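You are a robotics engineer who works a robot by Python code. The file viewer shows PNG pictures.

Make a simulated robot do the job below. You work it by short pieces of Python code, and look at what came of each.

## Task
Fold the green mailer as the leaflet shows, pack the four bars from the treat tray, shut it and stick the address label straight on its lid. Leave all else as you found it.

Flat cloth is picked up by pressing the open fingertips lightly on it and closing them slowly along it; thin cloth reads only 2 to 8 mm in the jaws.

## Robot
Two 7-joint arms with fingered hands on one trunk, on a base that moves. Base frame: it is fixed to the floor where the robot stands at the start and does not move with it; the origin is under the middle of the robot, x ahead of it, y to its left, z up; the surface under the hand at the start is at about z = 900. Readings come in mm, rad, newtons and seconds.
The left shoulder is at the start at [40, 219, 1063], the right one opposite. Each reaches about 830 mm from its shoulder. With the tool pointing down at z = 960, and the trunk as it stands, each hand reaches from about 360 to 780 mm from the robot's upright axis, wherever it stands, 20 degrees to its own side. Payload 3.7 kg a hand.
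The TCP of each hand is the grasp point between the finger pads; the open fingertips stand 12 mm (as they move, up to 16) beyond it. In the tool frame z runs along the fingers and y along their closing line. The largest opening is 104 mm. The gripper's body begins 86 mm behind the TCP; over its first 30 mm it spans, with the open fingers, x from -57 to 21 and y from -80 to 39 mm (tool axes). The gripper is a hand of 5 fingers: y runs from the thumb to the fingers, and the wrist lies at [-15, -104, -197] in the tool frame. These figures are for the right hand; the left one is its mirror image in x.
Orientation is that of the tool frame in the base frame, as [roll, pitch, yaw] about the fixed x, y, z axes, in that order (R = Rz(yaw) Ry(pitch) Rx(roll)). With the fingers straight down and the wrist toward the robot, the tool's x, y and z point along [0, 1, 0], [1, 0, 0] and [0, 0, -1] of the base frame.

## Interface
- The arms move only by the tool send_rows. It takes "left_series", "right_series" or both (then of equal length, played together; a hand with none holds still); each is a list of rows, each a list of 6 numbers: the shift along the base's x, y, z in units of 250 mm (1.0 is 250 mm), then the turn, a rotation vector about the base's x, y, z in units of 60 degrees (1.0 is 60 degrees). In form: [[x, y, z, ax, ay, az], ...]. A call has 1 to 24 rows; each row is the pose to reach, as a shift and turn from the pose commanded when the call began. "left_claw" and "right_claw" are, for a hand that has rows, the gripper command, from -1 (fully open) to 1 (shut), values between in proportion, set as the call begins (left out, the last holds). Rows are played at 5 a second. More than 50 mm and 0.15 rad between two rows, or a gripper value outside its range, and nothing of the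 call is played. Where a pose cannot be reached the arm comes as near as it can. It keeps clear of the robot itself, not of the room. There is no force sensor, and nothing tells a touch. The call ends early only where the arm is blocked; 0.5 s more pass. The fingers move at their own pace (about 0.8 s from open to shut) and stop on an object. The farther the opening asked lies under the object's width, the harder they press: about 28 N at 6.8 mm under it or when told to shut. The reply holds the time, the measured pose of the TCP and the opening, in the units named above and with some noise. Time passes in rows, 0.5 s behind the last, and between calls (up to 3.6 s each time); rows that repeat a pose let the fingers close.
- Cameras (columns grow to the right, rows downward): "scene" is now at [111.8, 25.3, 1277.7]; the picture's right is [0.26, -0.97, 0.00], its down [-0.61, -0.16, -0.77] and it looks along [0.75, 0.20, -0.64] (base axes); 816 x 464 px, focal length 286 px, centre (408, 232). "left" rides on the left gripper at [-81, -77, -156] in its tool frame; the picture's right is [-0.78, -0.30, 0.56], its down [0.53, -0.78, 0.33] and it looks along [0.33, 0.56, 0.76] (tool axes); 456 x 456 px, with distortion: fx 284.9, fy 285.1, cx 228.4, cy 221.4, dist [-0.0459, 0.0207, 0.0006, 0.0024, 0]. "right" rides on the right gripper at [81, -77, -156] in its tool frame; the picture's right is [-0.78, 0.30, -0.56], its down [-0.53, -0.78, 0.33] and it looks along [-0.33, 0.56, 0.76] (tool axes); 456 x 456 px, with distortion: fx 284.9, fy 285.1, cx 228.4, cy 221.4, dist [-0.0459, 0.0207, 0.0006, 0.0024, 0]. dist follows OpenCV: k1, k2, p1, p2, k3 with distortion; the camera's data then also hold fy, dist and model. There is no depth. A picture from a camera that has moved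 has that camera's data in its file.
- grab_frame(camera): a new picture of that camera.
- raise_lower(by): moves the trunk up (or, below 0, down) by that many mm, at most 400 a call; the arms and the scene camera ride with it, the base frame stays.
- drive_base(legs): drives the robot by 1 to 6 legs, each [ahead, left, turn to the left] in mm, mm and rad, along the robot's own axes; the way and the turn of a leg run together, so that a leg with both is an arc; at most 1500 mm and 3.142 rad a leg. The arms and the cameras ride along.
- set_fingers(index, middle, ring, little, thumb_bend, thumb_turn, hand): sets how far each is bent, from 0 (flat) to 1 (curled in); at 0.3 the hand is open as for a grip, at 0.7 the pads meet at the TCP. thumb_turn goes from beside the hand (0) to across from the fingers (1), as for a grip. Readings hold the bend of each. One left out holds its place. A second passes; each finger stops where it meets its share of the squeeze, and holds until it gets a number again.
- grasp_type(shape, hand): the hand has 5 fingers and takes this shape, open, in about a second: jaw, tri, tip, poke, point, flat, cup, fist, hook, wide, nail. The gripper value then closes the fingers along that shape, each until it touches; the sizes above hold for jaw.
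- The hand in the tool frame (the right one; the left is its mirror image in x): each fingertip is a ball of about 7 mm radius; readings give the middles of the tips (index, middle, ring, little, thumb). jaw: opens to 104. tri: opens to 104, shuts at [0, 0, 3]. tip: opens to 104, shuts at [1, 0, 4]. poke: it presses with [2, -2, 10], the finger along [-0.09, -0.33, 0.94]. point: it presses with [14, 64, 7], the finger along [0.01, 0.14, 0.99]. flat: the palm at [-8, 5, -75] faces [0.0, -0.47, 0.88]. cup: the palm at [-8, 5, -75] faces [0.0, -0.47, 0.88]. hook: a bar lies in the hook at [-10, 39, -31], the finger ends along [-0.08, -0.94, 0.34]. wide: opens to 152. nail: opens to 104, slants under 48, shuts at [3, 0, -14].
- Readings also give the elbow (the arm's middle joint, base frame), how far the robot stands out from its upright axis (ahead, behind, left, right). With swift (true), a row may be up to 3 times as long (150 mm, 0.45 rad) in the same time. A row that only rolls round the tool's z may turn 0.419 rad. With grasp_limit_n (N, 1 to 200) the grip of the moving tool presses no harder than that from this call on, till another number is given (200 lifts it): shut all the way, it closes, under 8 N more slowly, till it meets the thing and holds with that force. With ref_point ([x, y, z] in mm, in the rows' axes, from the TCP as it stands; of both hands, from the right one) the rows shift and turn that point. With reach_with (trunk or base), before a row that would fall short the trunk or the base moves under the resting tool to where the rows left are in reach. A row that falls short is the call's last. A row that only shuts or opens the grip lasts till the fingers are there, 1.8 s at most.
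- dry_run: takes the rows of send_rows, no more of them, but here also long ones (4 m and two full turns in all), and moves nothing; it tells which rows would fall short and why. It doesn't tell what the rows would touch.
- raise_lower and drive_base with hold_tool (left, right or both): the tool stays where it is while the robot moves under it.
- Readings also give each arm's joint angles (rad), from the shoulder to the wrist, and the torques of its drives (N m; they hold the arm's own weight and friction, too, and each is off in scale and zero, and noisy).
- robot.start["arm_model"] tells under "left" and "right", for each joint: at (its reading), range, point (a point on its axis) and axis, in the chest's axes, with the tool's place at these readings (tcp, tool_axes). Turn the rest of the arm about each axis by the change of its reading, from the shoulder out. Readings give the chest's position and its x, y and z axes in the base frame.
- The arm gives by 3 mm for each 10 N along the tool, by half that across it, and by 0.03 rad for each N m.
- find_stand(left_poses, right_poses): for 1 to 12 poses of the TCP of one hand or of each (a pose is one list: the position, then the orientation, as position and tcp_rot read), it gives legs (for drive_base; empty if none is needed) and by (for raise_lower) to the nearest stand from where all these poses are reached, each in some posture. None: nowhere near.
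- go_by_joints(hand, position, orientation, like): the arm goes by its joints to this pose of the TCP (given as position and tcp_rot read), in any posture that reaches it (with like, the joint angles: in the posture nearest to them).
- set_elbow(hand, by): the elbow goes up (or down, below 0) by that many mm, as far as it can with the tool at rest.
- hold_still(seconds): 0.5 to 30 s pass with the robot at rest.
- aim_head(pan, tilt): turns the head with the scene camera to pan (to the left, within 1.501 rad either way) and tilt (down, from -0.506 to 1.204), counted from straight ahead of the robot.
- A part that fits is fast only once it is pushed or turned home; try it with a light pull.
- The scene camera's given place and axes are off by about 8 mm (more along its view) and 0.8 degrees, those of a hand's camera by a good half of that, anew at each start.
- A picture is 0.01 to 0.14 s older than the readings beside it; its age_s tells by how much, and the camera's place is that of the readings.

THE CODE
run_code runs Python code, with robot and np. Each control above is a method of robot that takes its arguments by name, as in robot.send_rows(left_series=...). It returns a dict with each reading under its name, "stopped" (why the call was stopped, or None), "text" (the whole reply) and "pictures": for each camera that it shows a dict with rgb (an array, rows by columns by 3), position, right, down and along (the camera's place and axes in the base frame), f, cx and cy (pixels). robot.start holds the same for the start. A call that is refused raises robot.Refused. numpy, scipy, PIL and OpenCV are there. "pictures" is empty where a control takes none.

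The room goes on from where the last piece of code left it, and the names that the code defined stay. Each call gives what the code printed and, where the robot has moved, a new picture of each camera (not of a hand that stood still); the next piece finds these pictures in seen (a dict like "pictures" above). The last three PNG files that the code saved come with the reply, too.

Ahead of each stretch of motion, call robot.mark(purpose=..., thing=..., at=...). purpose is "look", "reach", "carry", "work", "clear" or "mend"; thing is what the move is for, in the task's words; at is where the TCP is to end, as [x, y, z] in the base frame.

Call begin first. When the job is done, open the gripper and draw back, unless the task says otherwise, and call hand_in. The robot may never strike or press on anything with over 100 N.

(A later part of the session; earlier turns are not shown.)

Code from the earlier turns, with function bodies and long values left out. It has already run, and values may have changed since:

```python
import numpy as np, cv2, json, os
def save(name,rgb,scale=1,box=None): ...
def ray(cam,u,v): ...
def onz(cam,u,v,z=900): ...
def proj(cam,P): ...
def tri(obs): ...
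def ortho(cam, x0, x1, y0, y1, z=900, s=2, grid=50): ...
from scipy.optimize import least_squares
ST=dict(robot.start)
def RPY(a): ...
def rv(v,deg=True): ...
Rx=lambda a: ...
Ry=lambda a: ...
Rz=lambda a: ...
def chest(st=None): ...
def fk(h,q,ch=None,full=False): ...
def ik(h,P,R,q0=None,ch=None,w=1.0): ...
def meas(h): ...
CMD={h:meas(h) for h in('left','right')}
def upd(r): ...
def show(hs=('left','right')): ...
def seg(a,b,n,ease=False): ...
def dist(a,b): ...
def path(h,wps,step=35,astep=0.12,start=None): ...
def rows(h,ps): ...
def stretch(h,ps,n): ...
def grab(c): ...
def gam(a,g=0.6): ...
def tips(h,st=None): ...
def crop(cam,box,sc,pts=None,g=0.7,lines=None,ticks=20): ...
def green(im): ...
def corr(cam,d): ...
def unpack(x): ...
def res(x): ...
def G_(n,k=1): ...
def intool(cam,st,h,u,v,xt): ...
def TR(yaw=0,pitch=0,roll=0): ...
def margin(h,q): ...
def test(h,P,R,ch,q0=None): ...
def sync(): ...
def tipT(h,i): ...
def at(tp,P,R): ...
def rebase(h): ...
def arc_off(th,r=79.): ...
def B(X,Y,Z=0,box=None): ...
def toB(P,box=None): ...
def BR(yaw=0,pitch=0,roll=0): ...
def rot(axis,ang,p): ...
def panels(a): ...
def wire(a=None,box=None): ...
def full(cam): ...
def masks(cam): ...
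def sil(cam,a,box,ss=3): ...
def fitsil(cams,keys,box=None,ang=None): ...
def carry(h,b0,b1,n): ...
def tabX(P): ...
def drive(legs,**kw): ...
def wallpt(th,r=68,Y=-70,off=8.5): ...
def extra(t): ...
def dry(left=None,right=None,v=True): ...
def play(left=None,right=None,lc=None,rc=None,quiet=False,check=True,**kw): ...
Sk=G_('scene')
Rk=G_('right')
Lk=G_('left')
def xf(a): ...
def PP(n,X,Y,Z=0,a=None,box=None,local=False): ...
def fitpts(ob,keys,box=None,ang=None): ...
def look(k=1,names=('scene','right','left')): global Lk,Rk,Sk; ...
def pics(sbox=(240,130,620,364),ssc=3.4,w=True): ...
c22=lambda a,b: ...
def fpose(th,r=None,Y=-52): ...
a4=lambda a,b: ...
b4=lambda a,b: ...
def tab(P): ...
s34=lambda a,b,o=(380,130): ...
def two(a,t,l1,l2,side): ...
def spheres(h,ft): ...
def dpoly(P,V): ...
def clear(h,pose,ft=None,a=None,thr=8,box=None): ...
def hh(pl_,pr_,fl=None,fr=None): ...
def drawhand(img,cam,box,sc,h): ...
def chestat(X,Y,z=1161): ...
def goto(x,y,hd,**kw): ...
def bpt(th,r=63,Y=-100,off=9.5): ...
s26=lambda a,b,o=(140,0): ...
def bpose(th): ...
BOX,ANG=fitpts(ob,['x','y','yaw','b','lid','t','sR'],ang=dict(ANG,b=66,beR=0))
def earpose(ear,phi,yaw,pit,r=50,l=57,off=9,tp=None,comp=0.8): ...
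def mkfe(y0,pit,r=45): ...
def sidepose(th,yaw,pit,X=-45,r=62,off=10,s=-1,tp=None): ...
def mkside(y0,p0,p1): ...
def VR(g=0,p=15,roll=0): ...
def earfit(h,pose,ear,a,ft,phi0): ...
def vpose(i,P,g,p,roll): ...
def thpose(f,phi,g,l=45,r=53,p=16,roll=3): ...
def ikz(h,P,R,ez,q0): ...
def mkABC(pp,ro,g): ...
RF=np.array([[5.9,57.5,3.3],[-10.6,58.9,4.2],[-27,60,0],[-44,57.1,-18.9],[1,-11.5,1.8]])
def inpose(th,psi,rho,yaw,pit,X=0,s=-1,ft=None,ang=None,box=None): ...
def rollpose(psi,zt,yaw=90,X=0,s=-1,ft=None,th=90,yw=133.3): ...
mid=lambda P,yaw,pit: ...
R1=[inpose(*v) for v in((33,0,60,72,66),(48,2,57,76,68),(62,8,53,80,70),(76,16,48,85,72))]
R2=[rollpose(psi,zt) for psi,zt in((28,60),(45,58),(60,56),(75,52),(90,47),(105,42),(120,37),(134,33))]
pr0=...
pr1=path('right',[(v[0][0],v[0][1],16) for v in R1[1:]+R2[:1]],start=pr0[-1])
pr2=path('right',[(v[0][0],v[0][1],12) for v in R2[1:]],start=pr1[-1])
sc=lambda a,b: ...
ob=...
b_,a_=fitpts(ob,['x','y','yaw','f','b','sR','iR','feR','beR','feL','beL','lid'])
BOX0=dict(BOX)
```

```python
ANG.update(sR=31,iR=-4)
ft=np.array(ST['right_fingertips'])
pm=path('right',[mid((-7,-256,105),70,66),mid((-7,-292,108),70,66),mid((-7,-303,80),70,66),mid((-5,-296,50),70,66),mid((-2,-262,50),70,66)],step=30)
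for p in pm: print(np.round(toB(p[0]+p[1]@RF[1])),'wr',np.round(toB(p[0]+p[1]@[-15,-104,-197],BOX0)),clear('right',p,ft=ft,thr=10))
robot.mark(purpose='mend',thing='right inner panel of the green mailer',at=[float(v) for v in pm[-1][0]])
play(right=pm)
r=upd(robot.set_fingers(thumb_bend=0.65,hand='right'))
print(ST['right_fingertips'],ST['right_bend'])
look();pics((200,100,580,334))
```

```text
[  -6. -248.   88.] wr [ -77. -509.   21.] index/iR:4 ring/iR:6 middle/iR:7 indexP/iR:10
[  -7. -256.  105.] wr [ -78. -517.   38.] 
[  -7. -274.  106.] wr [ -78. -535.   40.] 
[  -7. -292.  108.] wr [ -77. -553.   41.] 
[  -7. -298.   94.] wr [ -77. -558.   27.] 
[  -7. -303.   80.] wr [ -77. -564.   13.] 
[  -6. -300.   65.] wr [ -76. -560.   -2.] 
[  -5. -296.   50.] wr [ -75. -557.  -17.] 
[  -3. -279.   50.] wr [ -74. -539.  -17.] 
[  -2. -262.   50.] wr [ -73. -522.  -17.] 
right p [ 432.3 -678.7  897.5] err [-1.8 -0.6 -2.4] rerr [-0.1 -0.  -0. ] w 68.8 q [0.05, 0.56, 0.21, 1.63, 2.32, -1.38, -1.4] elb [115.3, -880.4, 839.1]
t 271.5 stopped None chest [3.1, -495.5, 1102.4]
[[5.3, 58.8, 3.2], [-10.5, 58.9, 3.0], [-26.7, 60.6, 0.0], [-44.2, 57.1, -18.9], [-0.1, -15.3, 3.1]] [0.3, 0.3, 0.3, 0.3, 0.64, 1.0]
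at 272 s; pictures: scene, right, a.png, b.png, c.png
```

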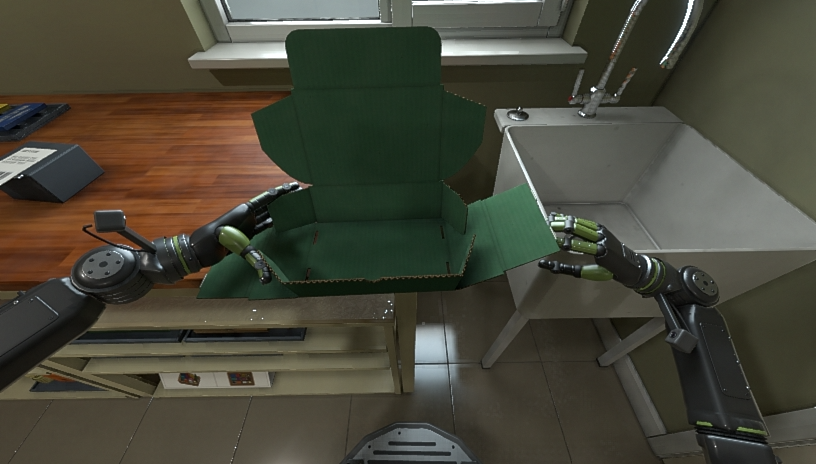

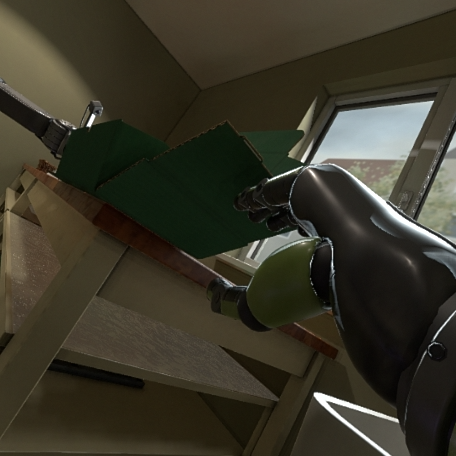

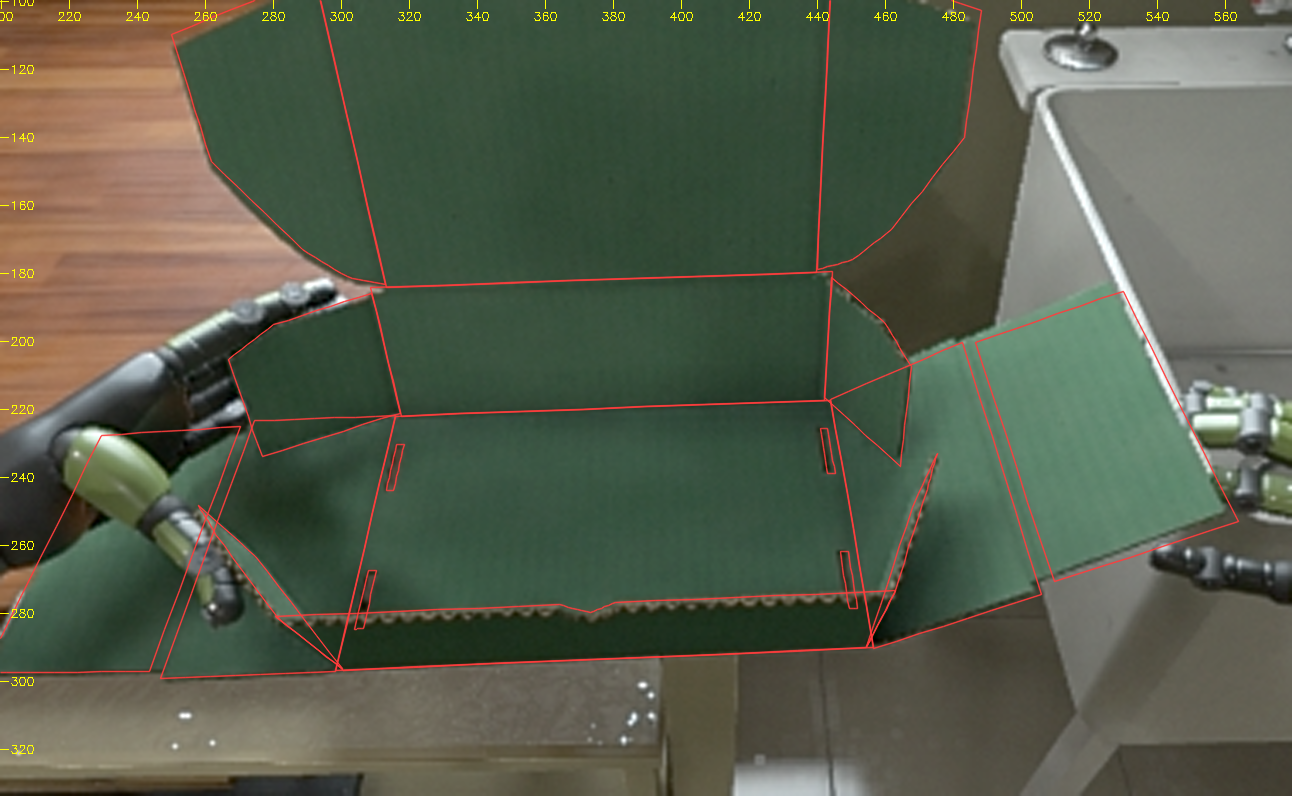

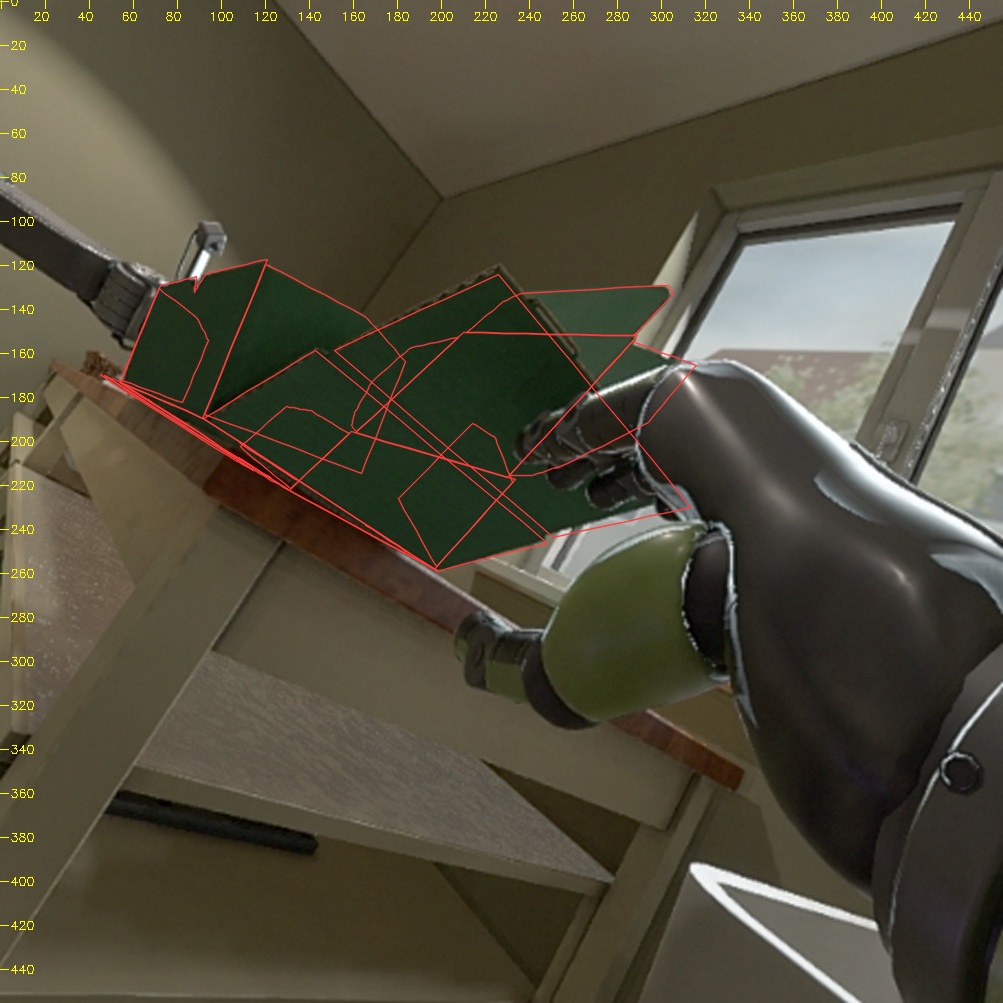

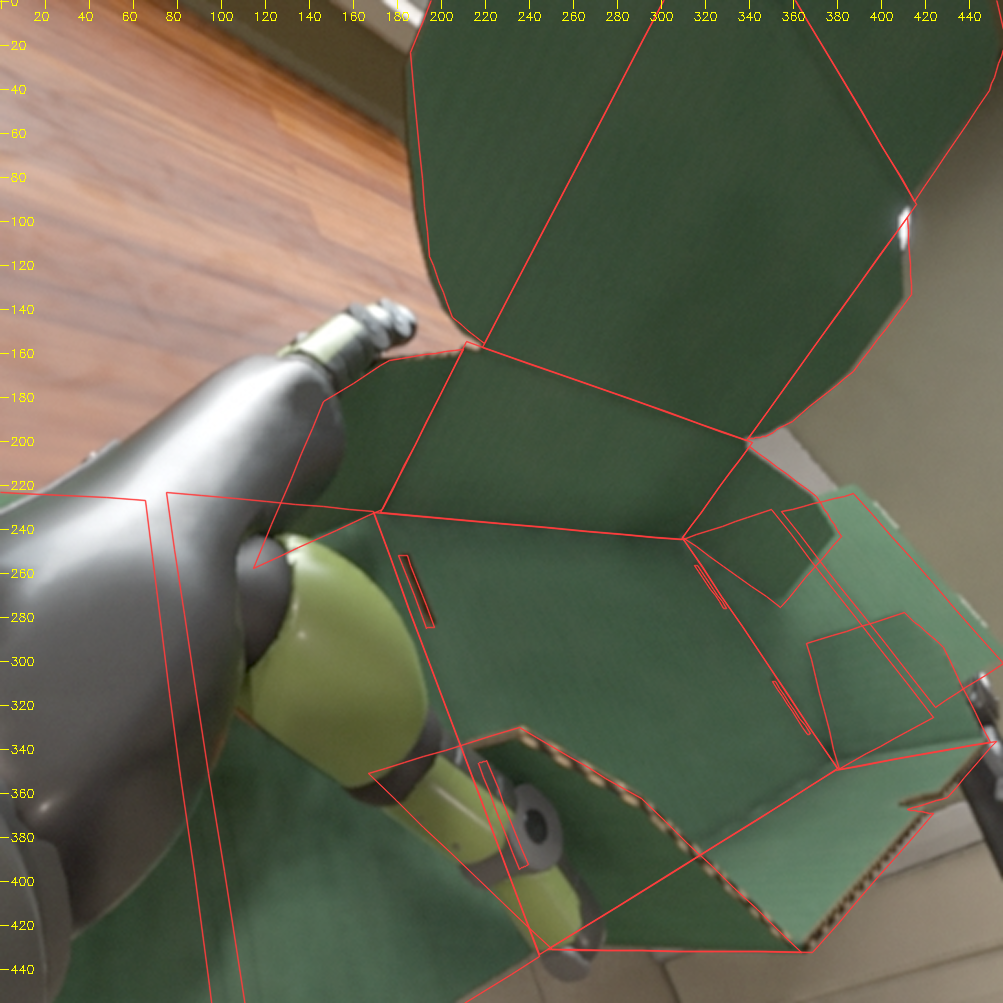

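```python
RF=np.array([[5.3,58.8,3.2],[-10.5,58.9,3.0],[-26.7,60.6,0.0],[-44.2,57.1,-18.9],[0,-14.5,3]])
BOX1=dict(BOX);ANG.update(sR=33,iR=-4)
def setbox(t):
    BOX['c']=BOX1['c']*(1-t)+BOX0['c']*t;BOX['yaw']=BOX1['yaw']*(1-t)+BOX0['yaw']*t
W=[]
for t,v in((0,(33,-4,60,72,66)),(.15,(48,0,57,76,68)),(.45,(62,8,53,80,70)),(.75,(76,16,48,85,72))):
    setbox(t);W.append(inpose(*v)[0])
setbox(.9);W.append(rollpose(28,60)[0])
pr1=path('right',[(p[0],p[1],16) for p in W])
robot.mark(purpose='work',thing='right side wall of the green mailer',at=[float(v) for v in pr1[-1][0]])
play(right=pr1)
ANG.update(sR=90,iR=28,feR=90,beR=90,beL=45,feL=62)
look();pics((200,100,580,334))
print(ST['right_fingertips'],ST['left_fingertips'])
```

```text
right p [ 418.5 -506.5  974.9] err [-1.6 -0.7 -1.8] rerr [-0.   0.2 -0.4] w 56.9 q [0.36, 0.36, -0.16, 1.72, 2.22, -1.25, -1.2] elb [199.3, -801.1, 830.2]
t 275.9 stopped None chest [3.4, -493.6, 1102.3]
[[5.3, 58.8, 3.2], [-8.7, 58.3, 4.8], [-26.7, 60.6, 0.0], [-44.2, 57.1, -18.9], [0.6, -13.0, 1.7]] [[-11.8, 96.7, -25.8], [9.6, 105.5, -20.1], [32.7, 98.7, -24.4], [53.7, 76.2, -37.0], [0.5, -84.4, -14.8]]
at 276 s; pictures: scene, right, a.png, b.png, c.png
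```

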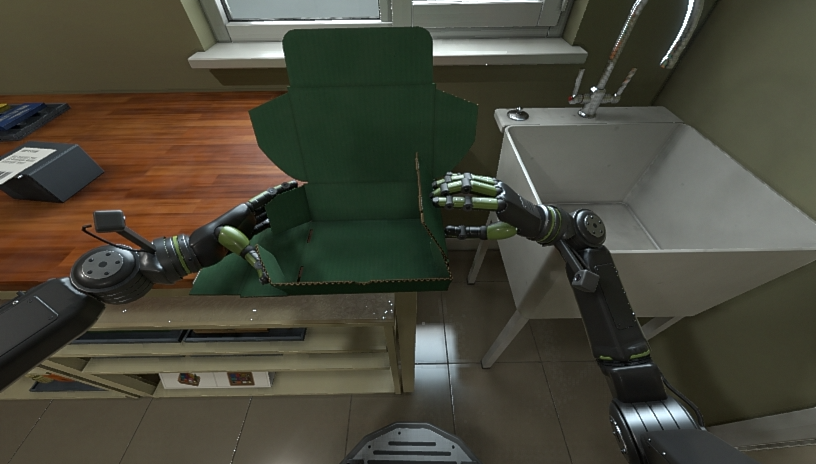

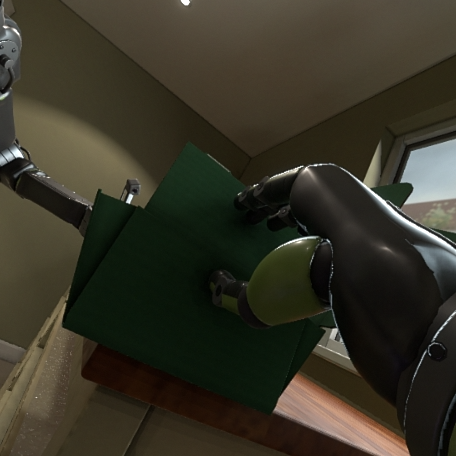

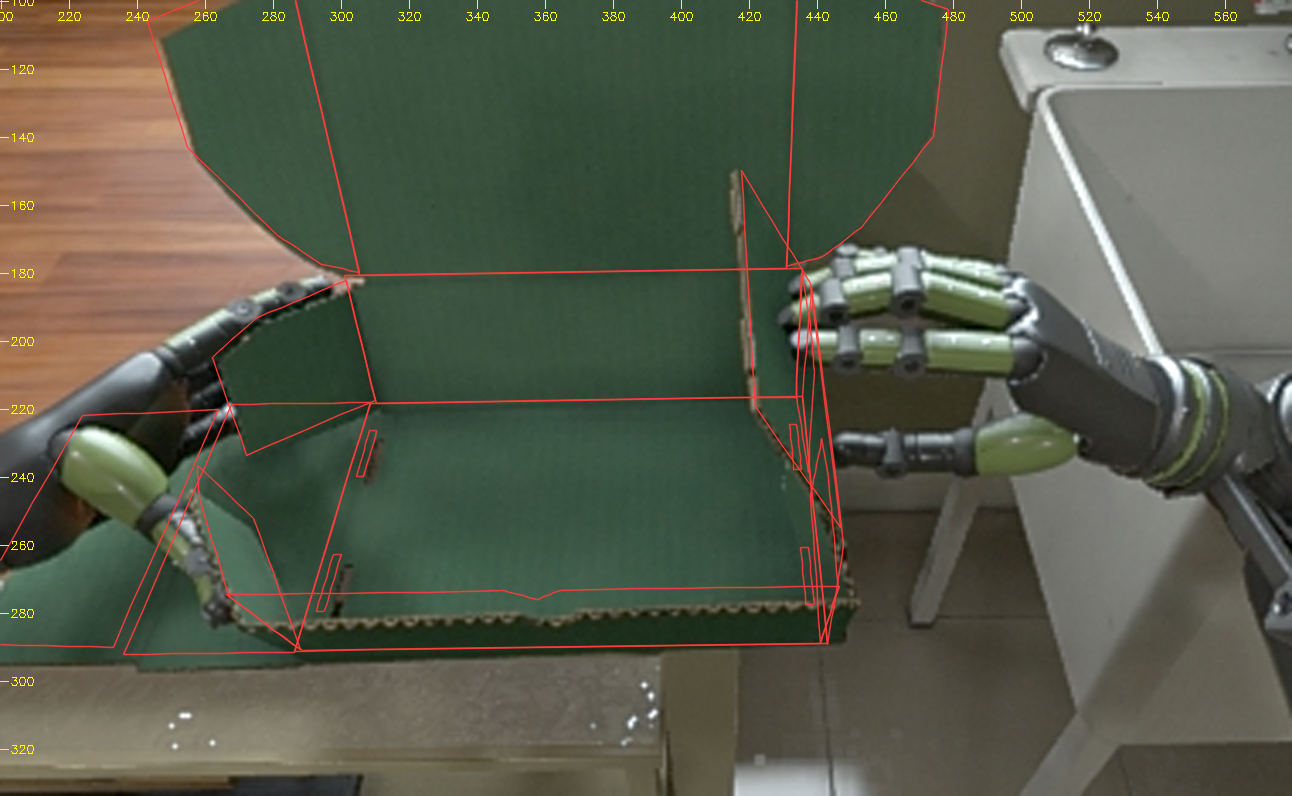

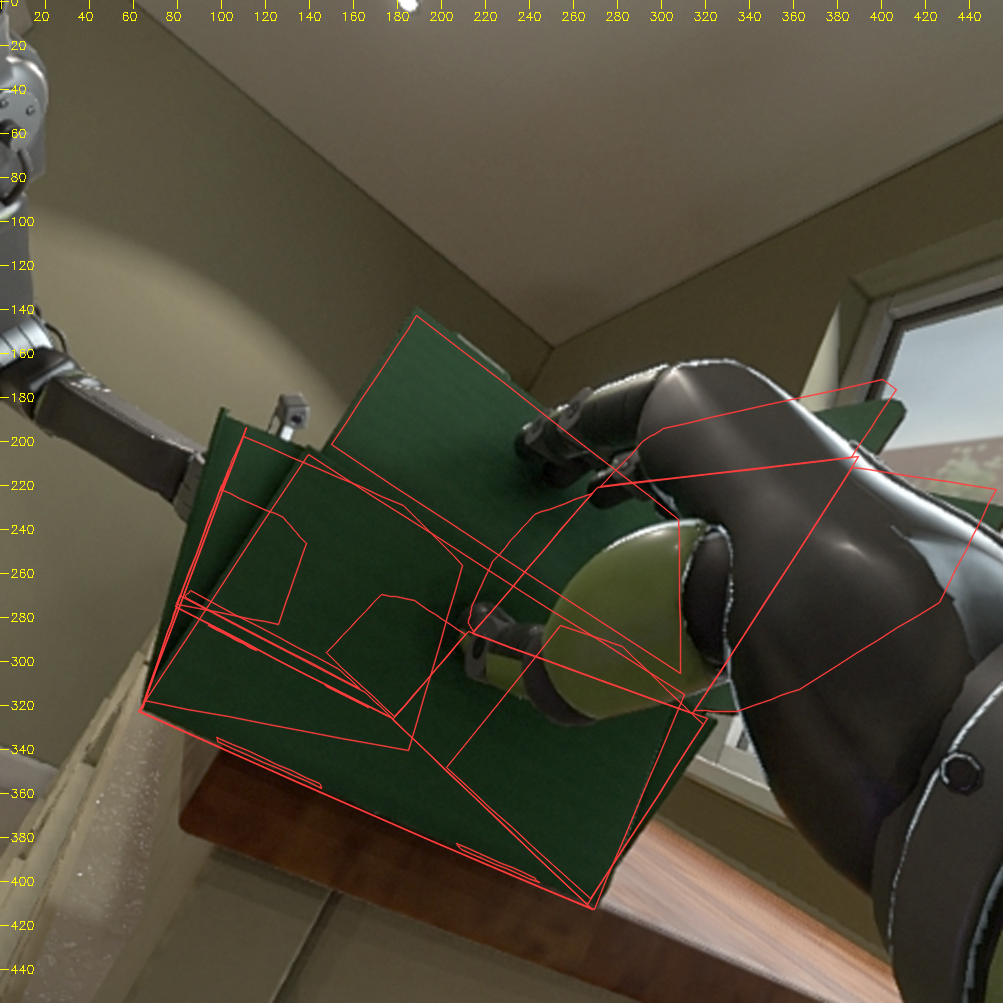

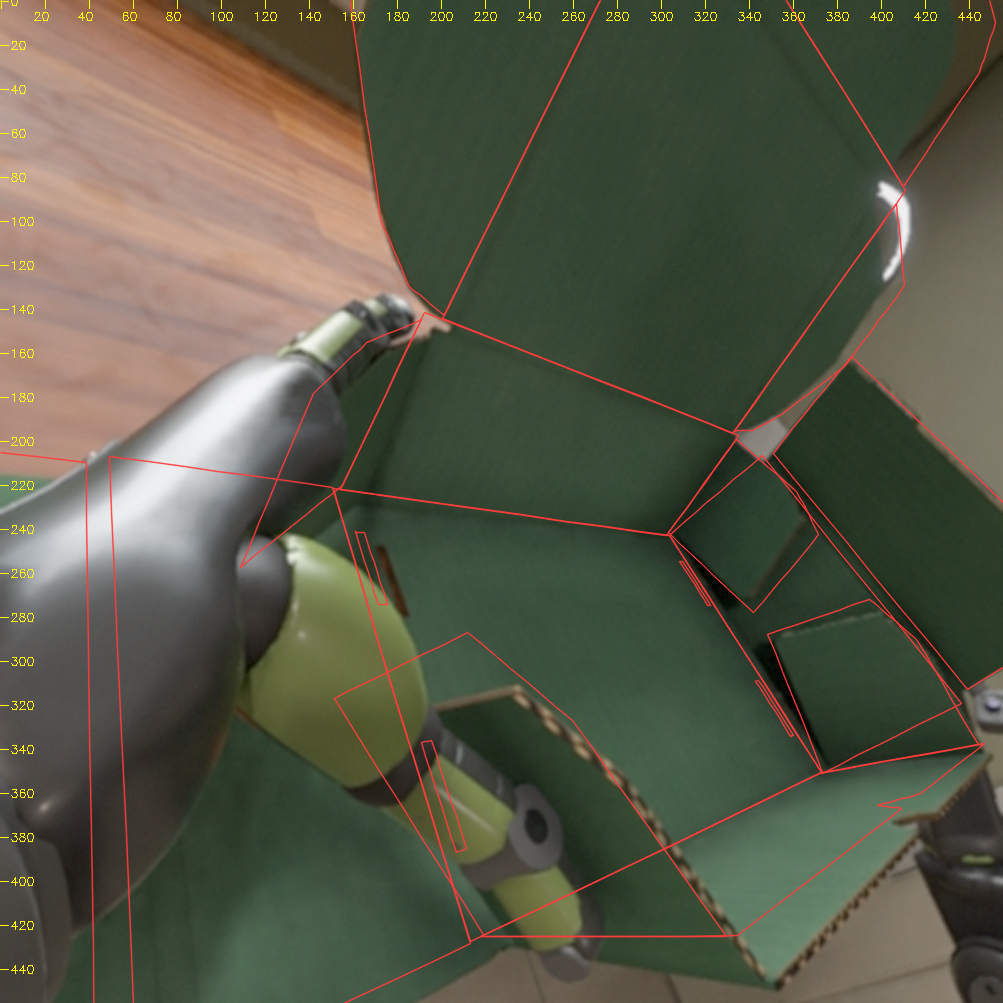

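```python
sc=lambda a,b:s34(a,b,(200,100))
ob=[(Sk,'floor',42,117.5,sc(375,463)),(Sk,'f',-159,120.5,sc(245,627)),(Sk,'f',-159,-120.5,sc(858,603)),(Sk,'f',-148,0,sc(553,625)),(Sk,'floor',-80,-124,sc(846,641)),(Sk,'b',159.5,114,sc(362,280)),(Sk,'sL',-80.5,203.5,sc(137,668)),(Sk,'iR',73.5,-286.5,sc(737,172)),(Sk,'iR',-73.5,-286.5,sc(754,410)),
(Lk,'floor',42,117.5,c22(392,582)),(Lk,'f',-159,120.5,c22(778,987)),(Lk,'f',-159,-120.5,c22(990,757)),(Lk,'b',159.5,114,c22(448,327)),(Lk,'feL',-141,196,c22(517,690)),(Lk,'feR',-141,-196,c22(868,610)),(Lk,'feR',-82,-196,c22(775,637)),(Lk,'beR',82,-196,c22(753,598)),(Lk,'beR',141,-196,c22(808,522)),(Lk,'iR',73.5,-286.5,c22(852,357)),
(Rk,'floor',-80,-124,c22(140,708)),(Rk,'floor',80,-124,c22(595,908)),(Rk,'f',-159,-120.5,c22(222,410)),(Rk,'iR',-73.5,-286.5,c22(417,308)),(Rk,'sR',-80.5,-203.5,c22(310,447))]
b_,a_=fitpts(ob,['x','y','z','yaw','f','b','sR','iR','feR','beR','feL']);print(b_,{k:round(float(v),1) for k,v in a_.items()},toB(b_['c'],BOX0))
b_,a_=fitpts(ob,['x','y','yaw','f','b','sR','iR','feR','beR','feL']);print(b_,{k:round(float(v),1) for k,v in a_.items()},toB(b_['c'],BOX0))
BOX.update(b_);ANG.update(a_);pics((200,100,580,334))
print(np.round(toB(tips('left'))).tolist(),np.round(toB(tips('right'))).tolist())
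```

```text
res [[-0.6, -0.9], [-1.8, -1.5], [1.1, -0.5], [0.8, -2.0], [-0.5, 0.7], [0.5, -0.9], [-1.2, 0.1], [0.3, -0.0], [1.8, -0.2], [-1.7, -1.1], [6.0, 2.3], [3.3, -0.7], [-0.0, -1.5], [-0.5, -0.4], [7.0, -0.1], [-1.2, -0.0], [-1.4, 3.4], [1.2, -0.4], [0.3, -0.1], [-1.6, 3.1], [1.9, 2.0], [0.7, 0.1], [-1.2, 1.0], [-0.9, 0.6]]
{'c': array([ 410.6, -380.6,  902.9]), 'yaw': np.float64(8.756340758430861)} {'f': 72.0, 'feL': 58.4, 'feR': 103.3, 'b': 72.7, 'lid': -0.1, 't': -2.0, 'beR': 102.5, 'sR': 93.6, 'beL': 45.0, 'iR': 25.1} [-4.3 -8.3  0.9]
res [[-0.3, -0.6], [-1.2, -1.2], [1.3, -0.3], [1.2, -1.8], [-0.3, 0.9], [0.8, -0.6], [-0.7, 0.4], [0.6, 0.1], [2.3, -0.1], [-2.0, -0.6], [4.3, 2.0], [2.3, -0.6], [-0.6, -0.7], [-0.7, -0.5], [6.4, -0.1], [-1.5, -0.1], [-1.3, 3.6], [1.0, -0.2], [0.0, 0.2], [-2.3, 5.0], [1.7, 3.6], [0.2, 1.5], [-1.0, 1.2], [-1.6, 2.2]]
{'c': array([ 410.8, -380.9,  902. ]), 'yaw': np.float64(8.786040044860032)} {'f': 72.0, 'feL': 58.8, 'feR': 102.3, 'b': 72.5, 'lid': -0.1, 't': -2.0, 'beR': 101.7, 'sR': 94.2, 'beL': 45.0, 'iR': 23.5} [-4.2 -8.6  0. ]
[[99.0, 139.0, 72.0], [109.0, 138.0, 50.0], [104.0, 149.0, 29.0], [84.0, 168.0, 11.0], [-81.0, 146.0, 48.0]] [[-16.0, -103.0, 128.0], [-2.0, -102.0, 127.0], [16.0, -107.0, 130.0], [33.0, -126.0, 133.0], [-12.0, -128.0, 60.0]]
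at 276 s; pictures: a.png, b.png, c.png
```

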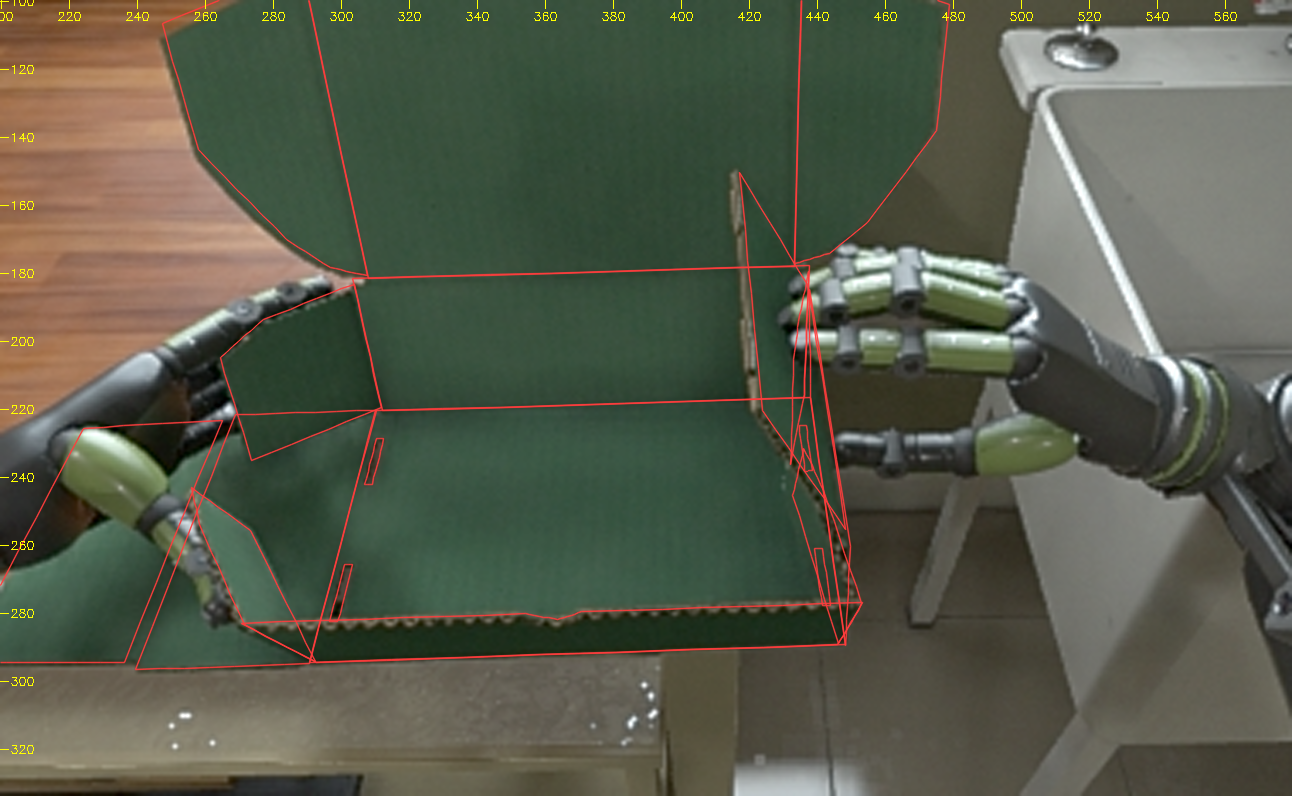

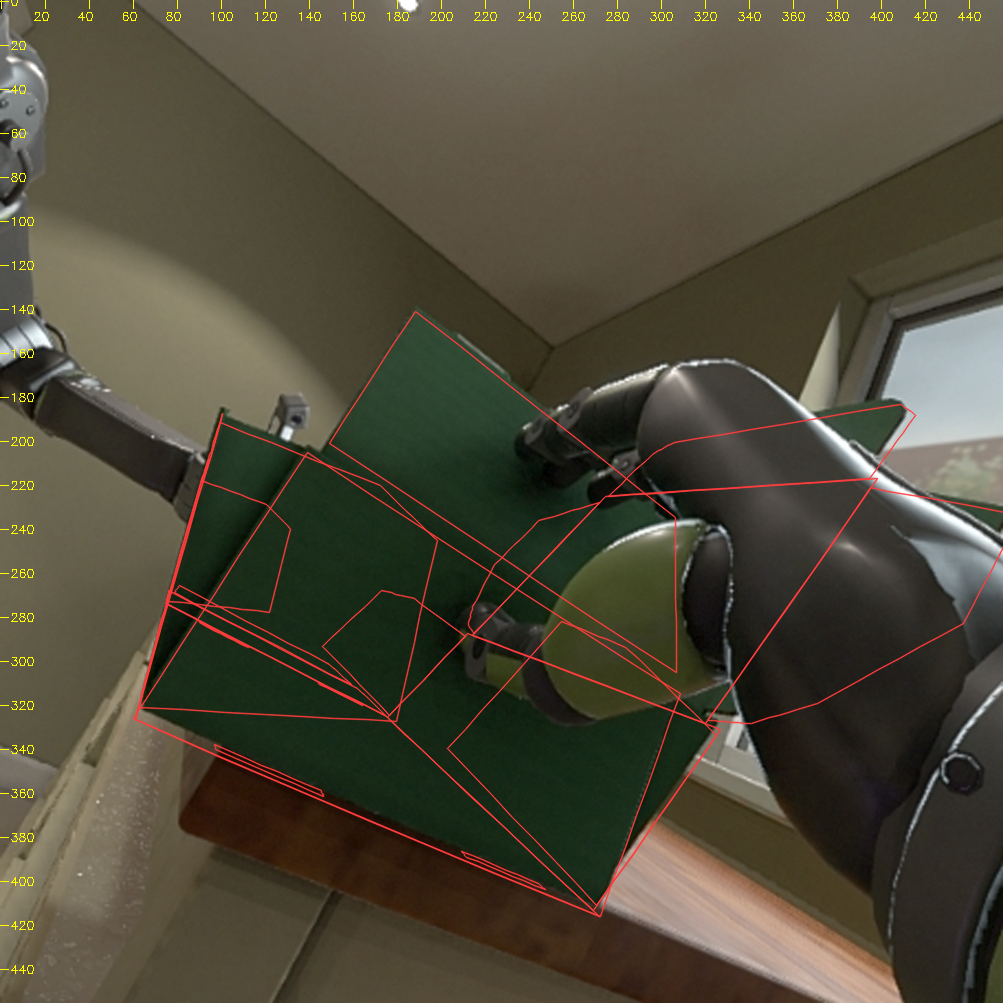

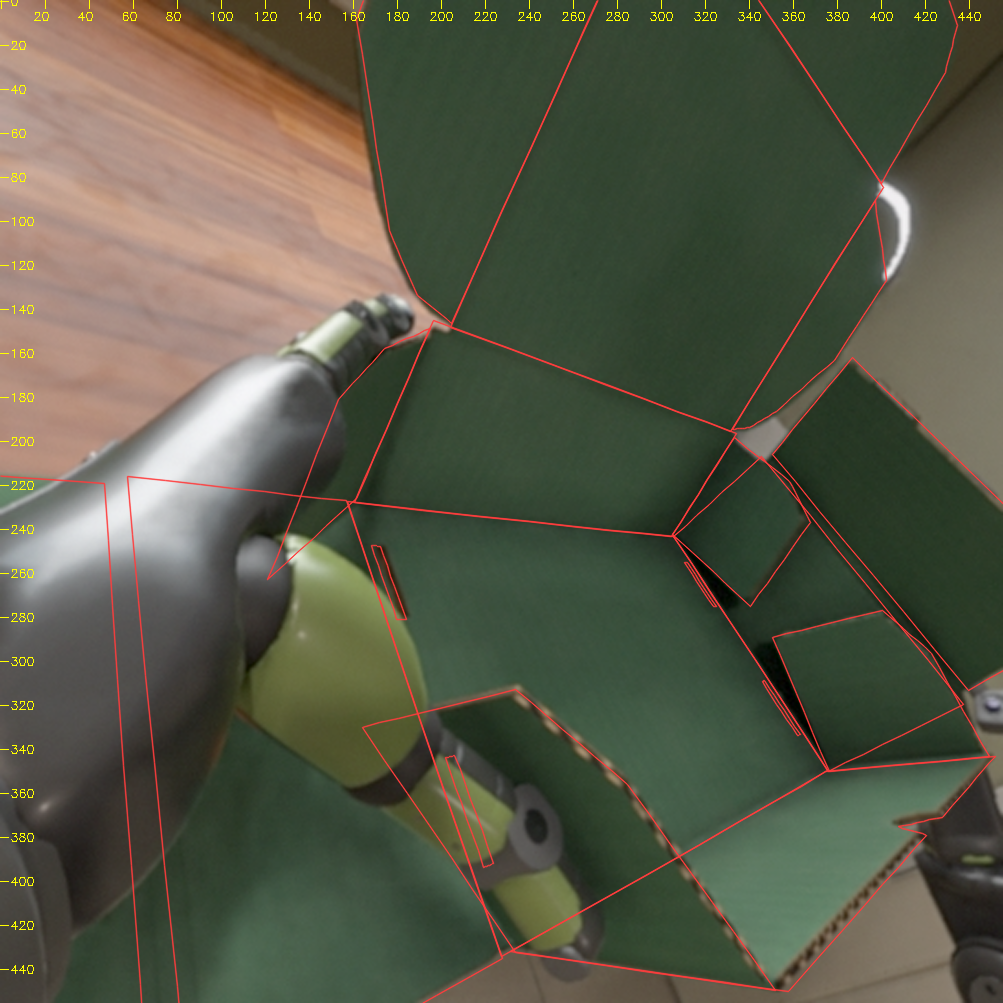

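```python
robot.mark(purpose='work',thing='front and back walls of the green mailer',at=[float(v) for v in CMD['left'][0]])
r=upd(robot.set_fingers(index=0.14,middle=0.15,ring=0.12,thumb_bend=0.28,hand='left'));print(extra(r['text']))
r=upd(robot.hold_still(seconds=0.8))
print(ST['left_fingertips'],ST['left_bend']);show()
print(np.round(toB(tips('left'))).tolist(),np.round(toB(tips('right'))).tolist())
ANG.update(f=85,b=85,feR=95,beR=95,sR=92,iR=27,feL=70,beL=55)
look();pics((200,100,580,334))
```

```text
[[-5.0, 78.4, -8.0], [10.8, 84.3, -2.5], [30.7, 84.1, -12.4], [53.7, 76.2, -37.0], [31.5, -51.4, -3.4]] [0.16, 0.15, 0.12, 0.0, 0.33, 1.0]
left p [ 393.4 -258.6  950.9] err [ 1.7  1.4 -2.2] rerr [-0.2 -0.   0.2] w 120.5 q [-0.1, 1.26, -0.11, 2.08, 2.39, -0.44, 0.13] elb [-0.9, 24.4, 1004.6]
right p [ 418.3 -506.4  974.7] err [-1.8 -0.6 -2. ] rerr [-0.   0.1 -0.4] w 59.3 q [0.36, 0.36, -0.16, 1.72, 2.22, -1.25, -1.2] elb [199.3, -801.1, 830.2]
t 279.0 stopped None chest [3.3, -493.7, 1102.2]
[[80.0, 124.0, 60.0], [86.0, 122.0, 43.0], [88.0, 137.0, 27.0], [83.0, 167.0, 11.0], [-47.0, 139.0, 17.0]] [[-18.0, -104.0, 127.0], [3.0, -105.0, 125.0], [17.0, -106.0, 130.0], [33.0, -126.0, 133.0], [-11.0, -129.0, 58.0]]
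at 279 s; pictures: scene, right, left, a.png, b.png, c.png
```

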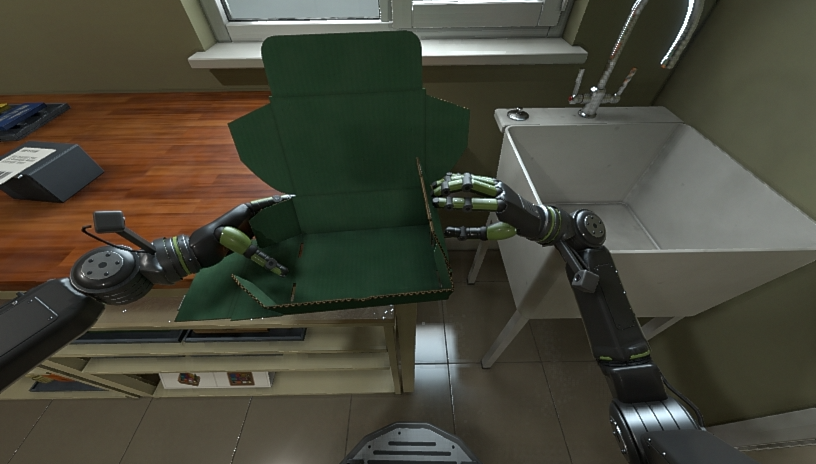

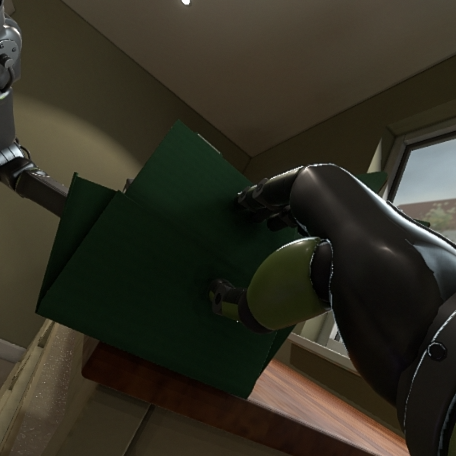

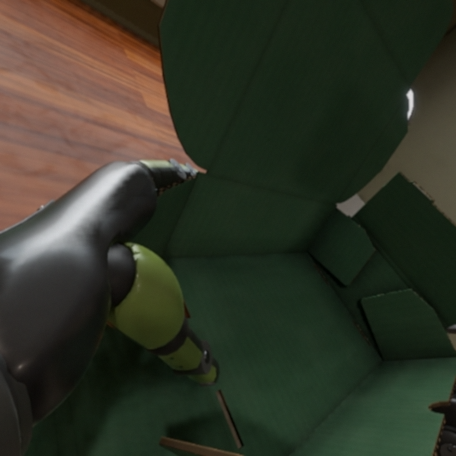

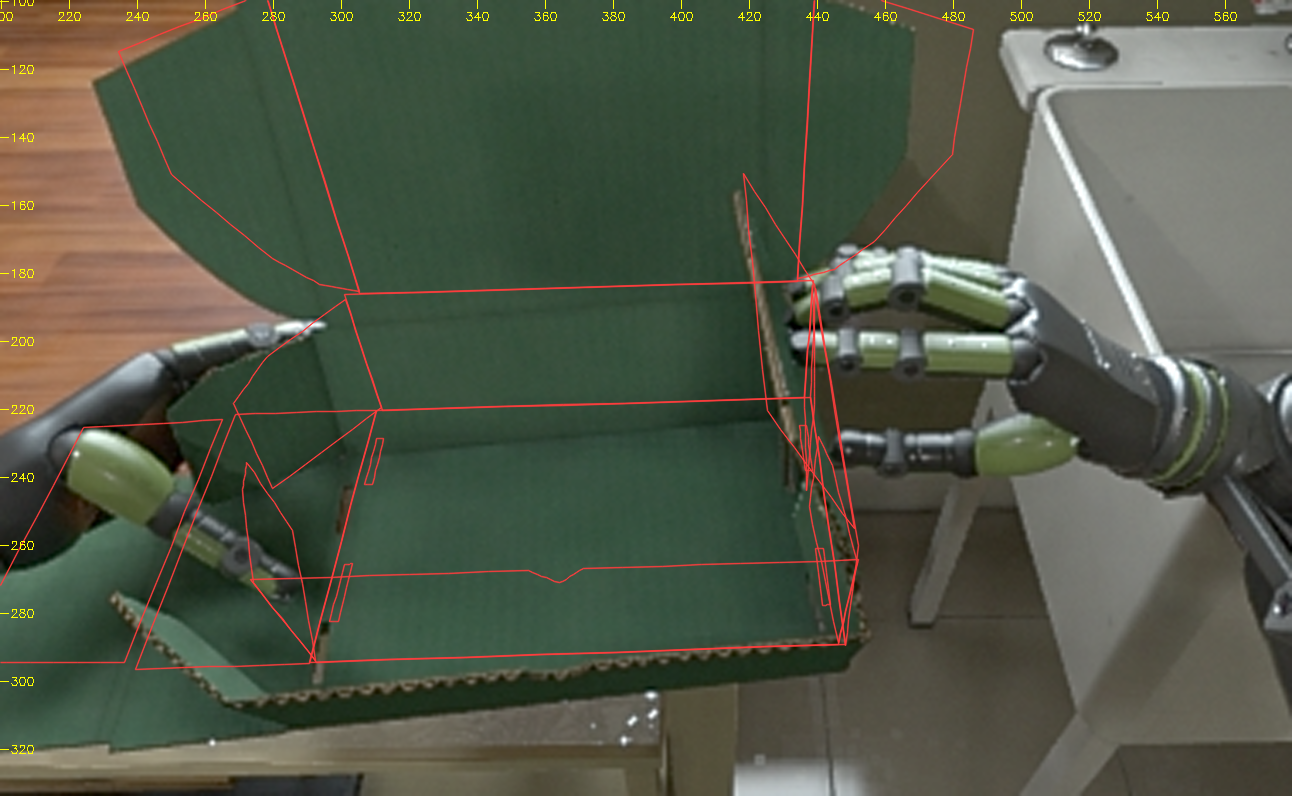

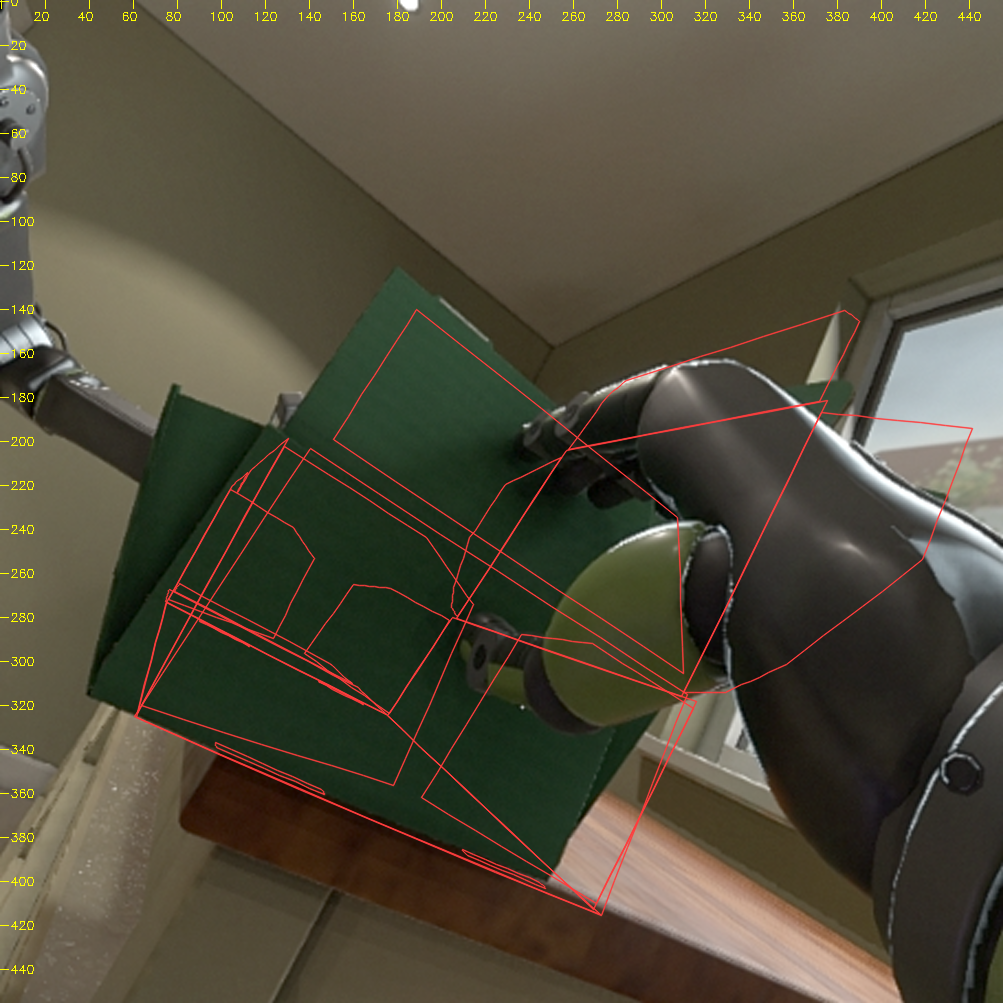

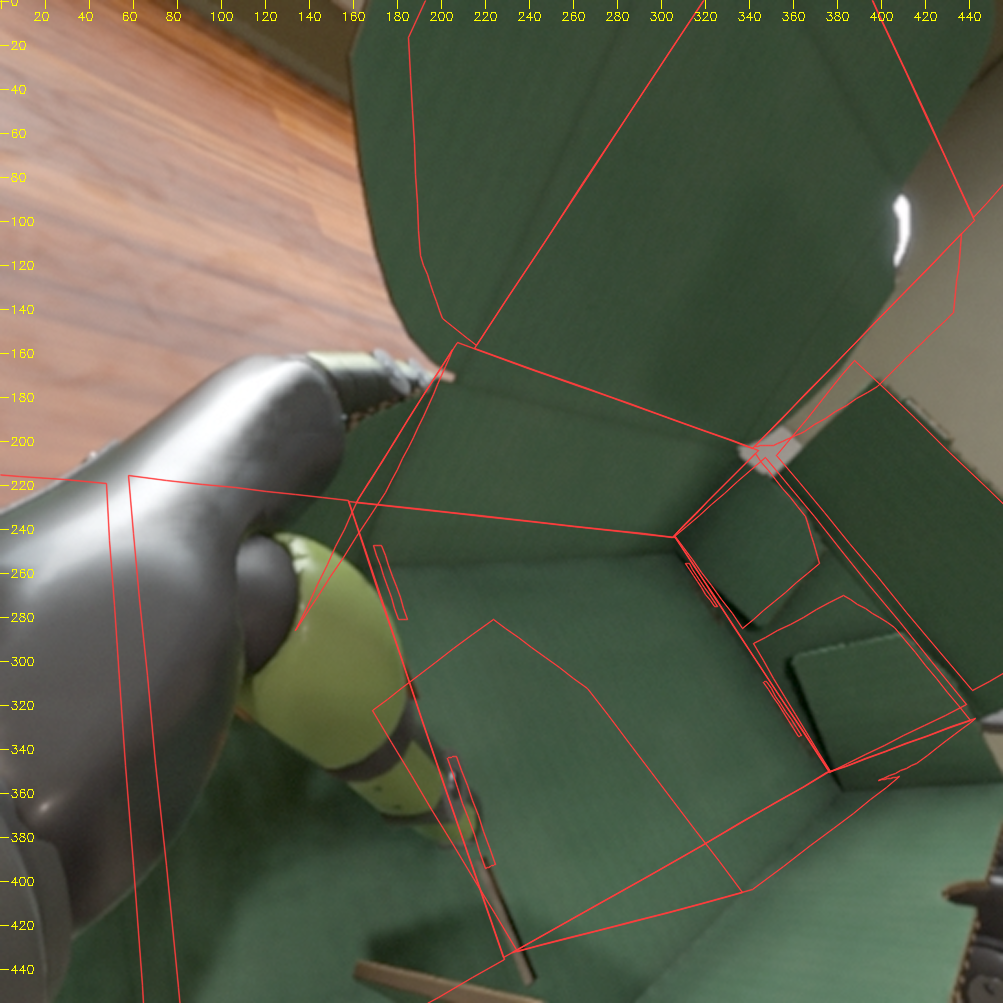

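```python
look();sc=lambda a,b:s34(a,b,(200,100))
save('a.png',gam(crop(Sk,(170,130,490,340),4.0),.7) if 'gam' in globals() else crop(Sk,(170,130,490,340),4.0));save('b.png',gam(crop(Rk,full(Rk),2.2),.6));save('c.png',gam(crop(Lk,full(Lk),2.2),.6))
print(np.round(toB(tips('left'))).tolist(),ST['left_bend'])
```

```text
[[80.0, 124.0, 60.0], [86.0, 122.0, 43.0], [88.0, 137.0, 27.0], [83.0, 167.0, 11.0], [-47.0, 139.0, 17.0]] [0.16, 0.15, 0.12, 0.0, 0.33, 1.0]
at 279 s; pictures: a.png, b.png, c.png
```

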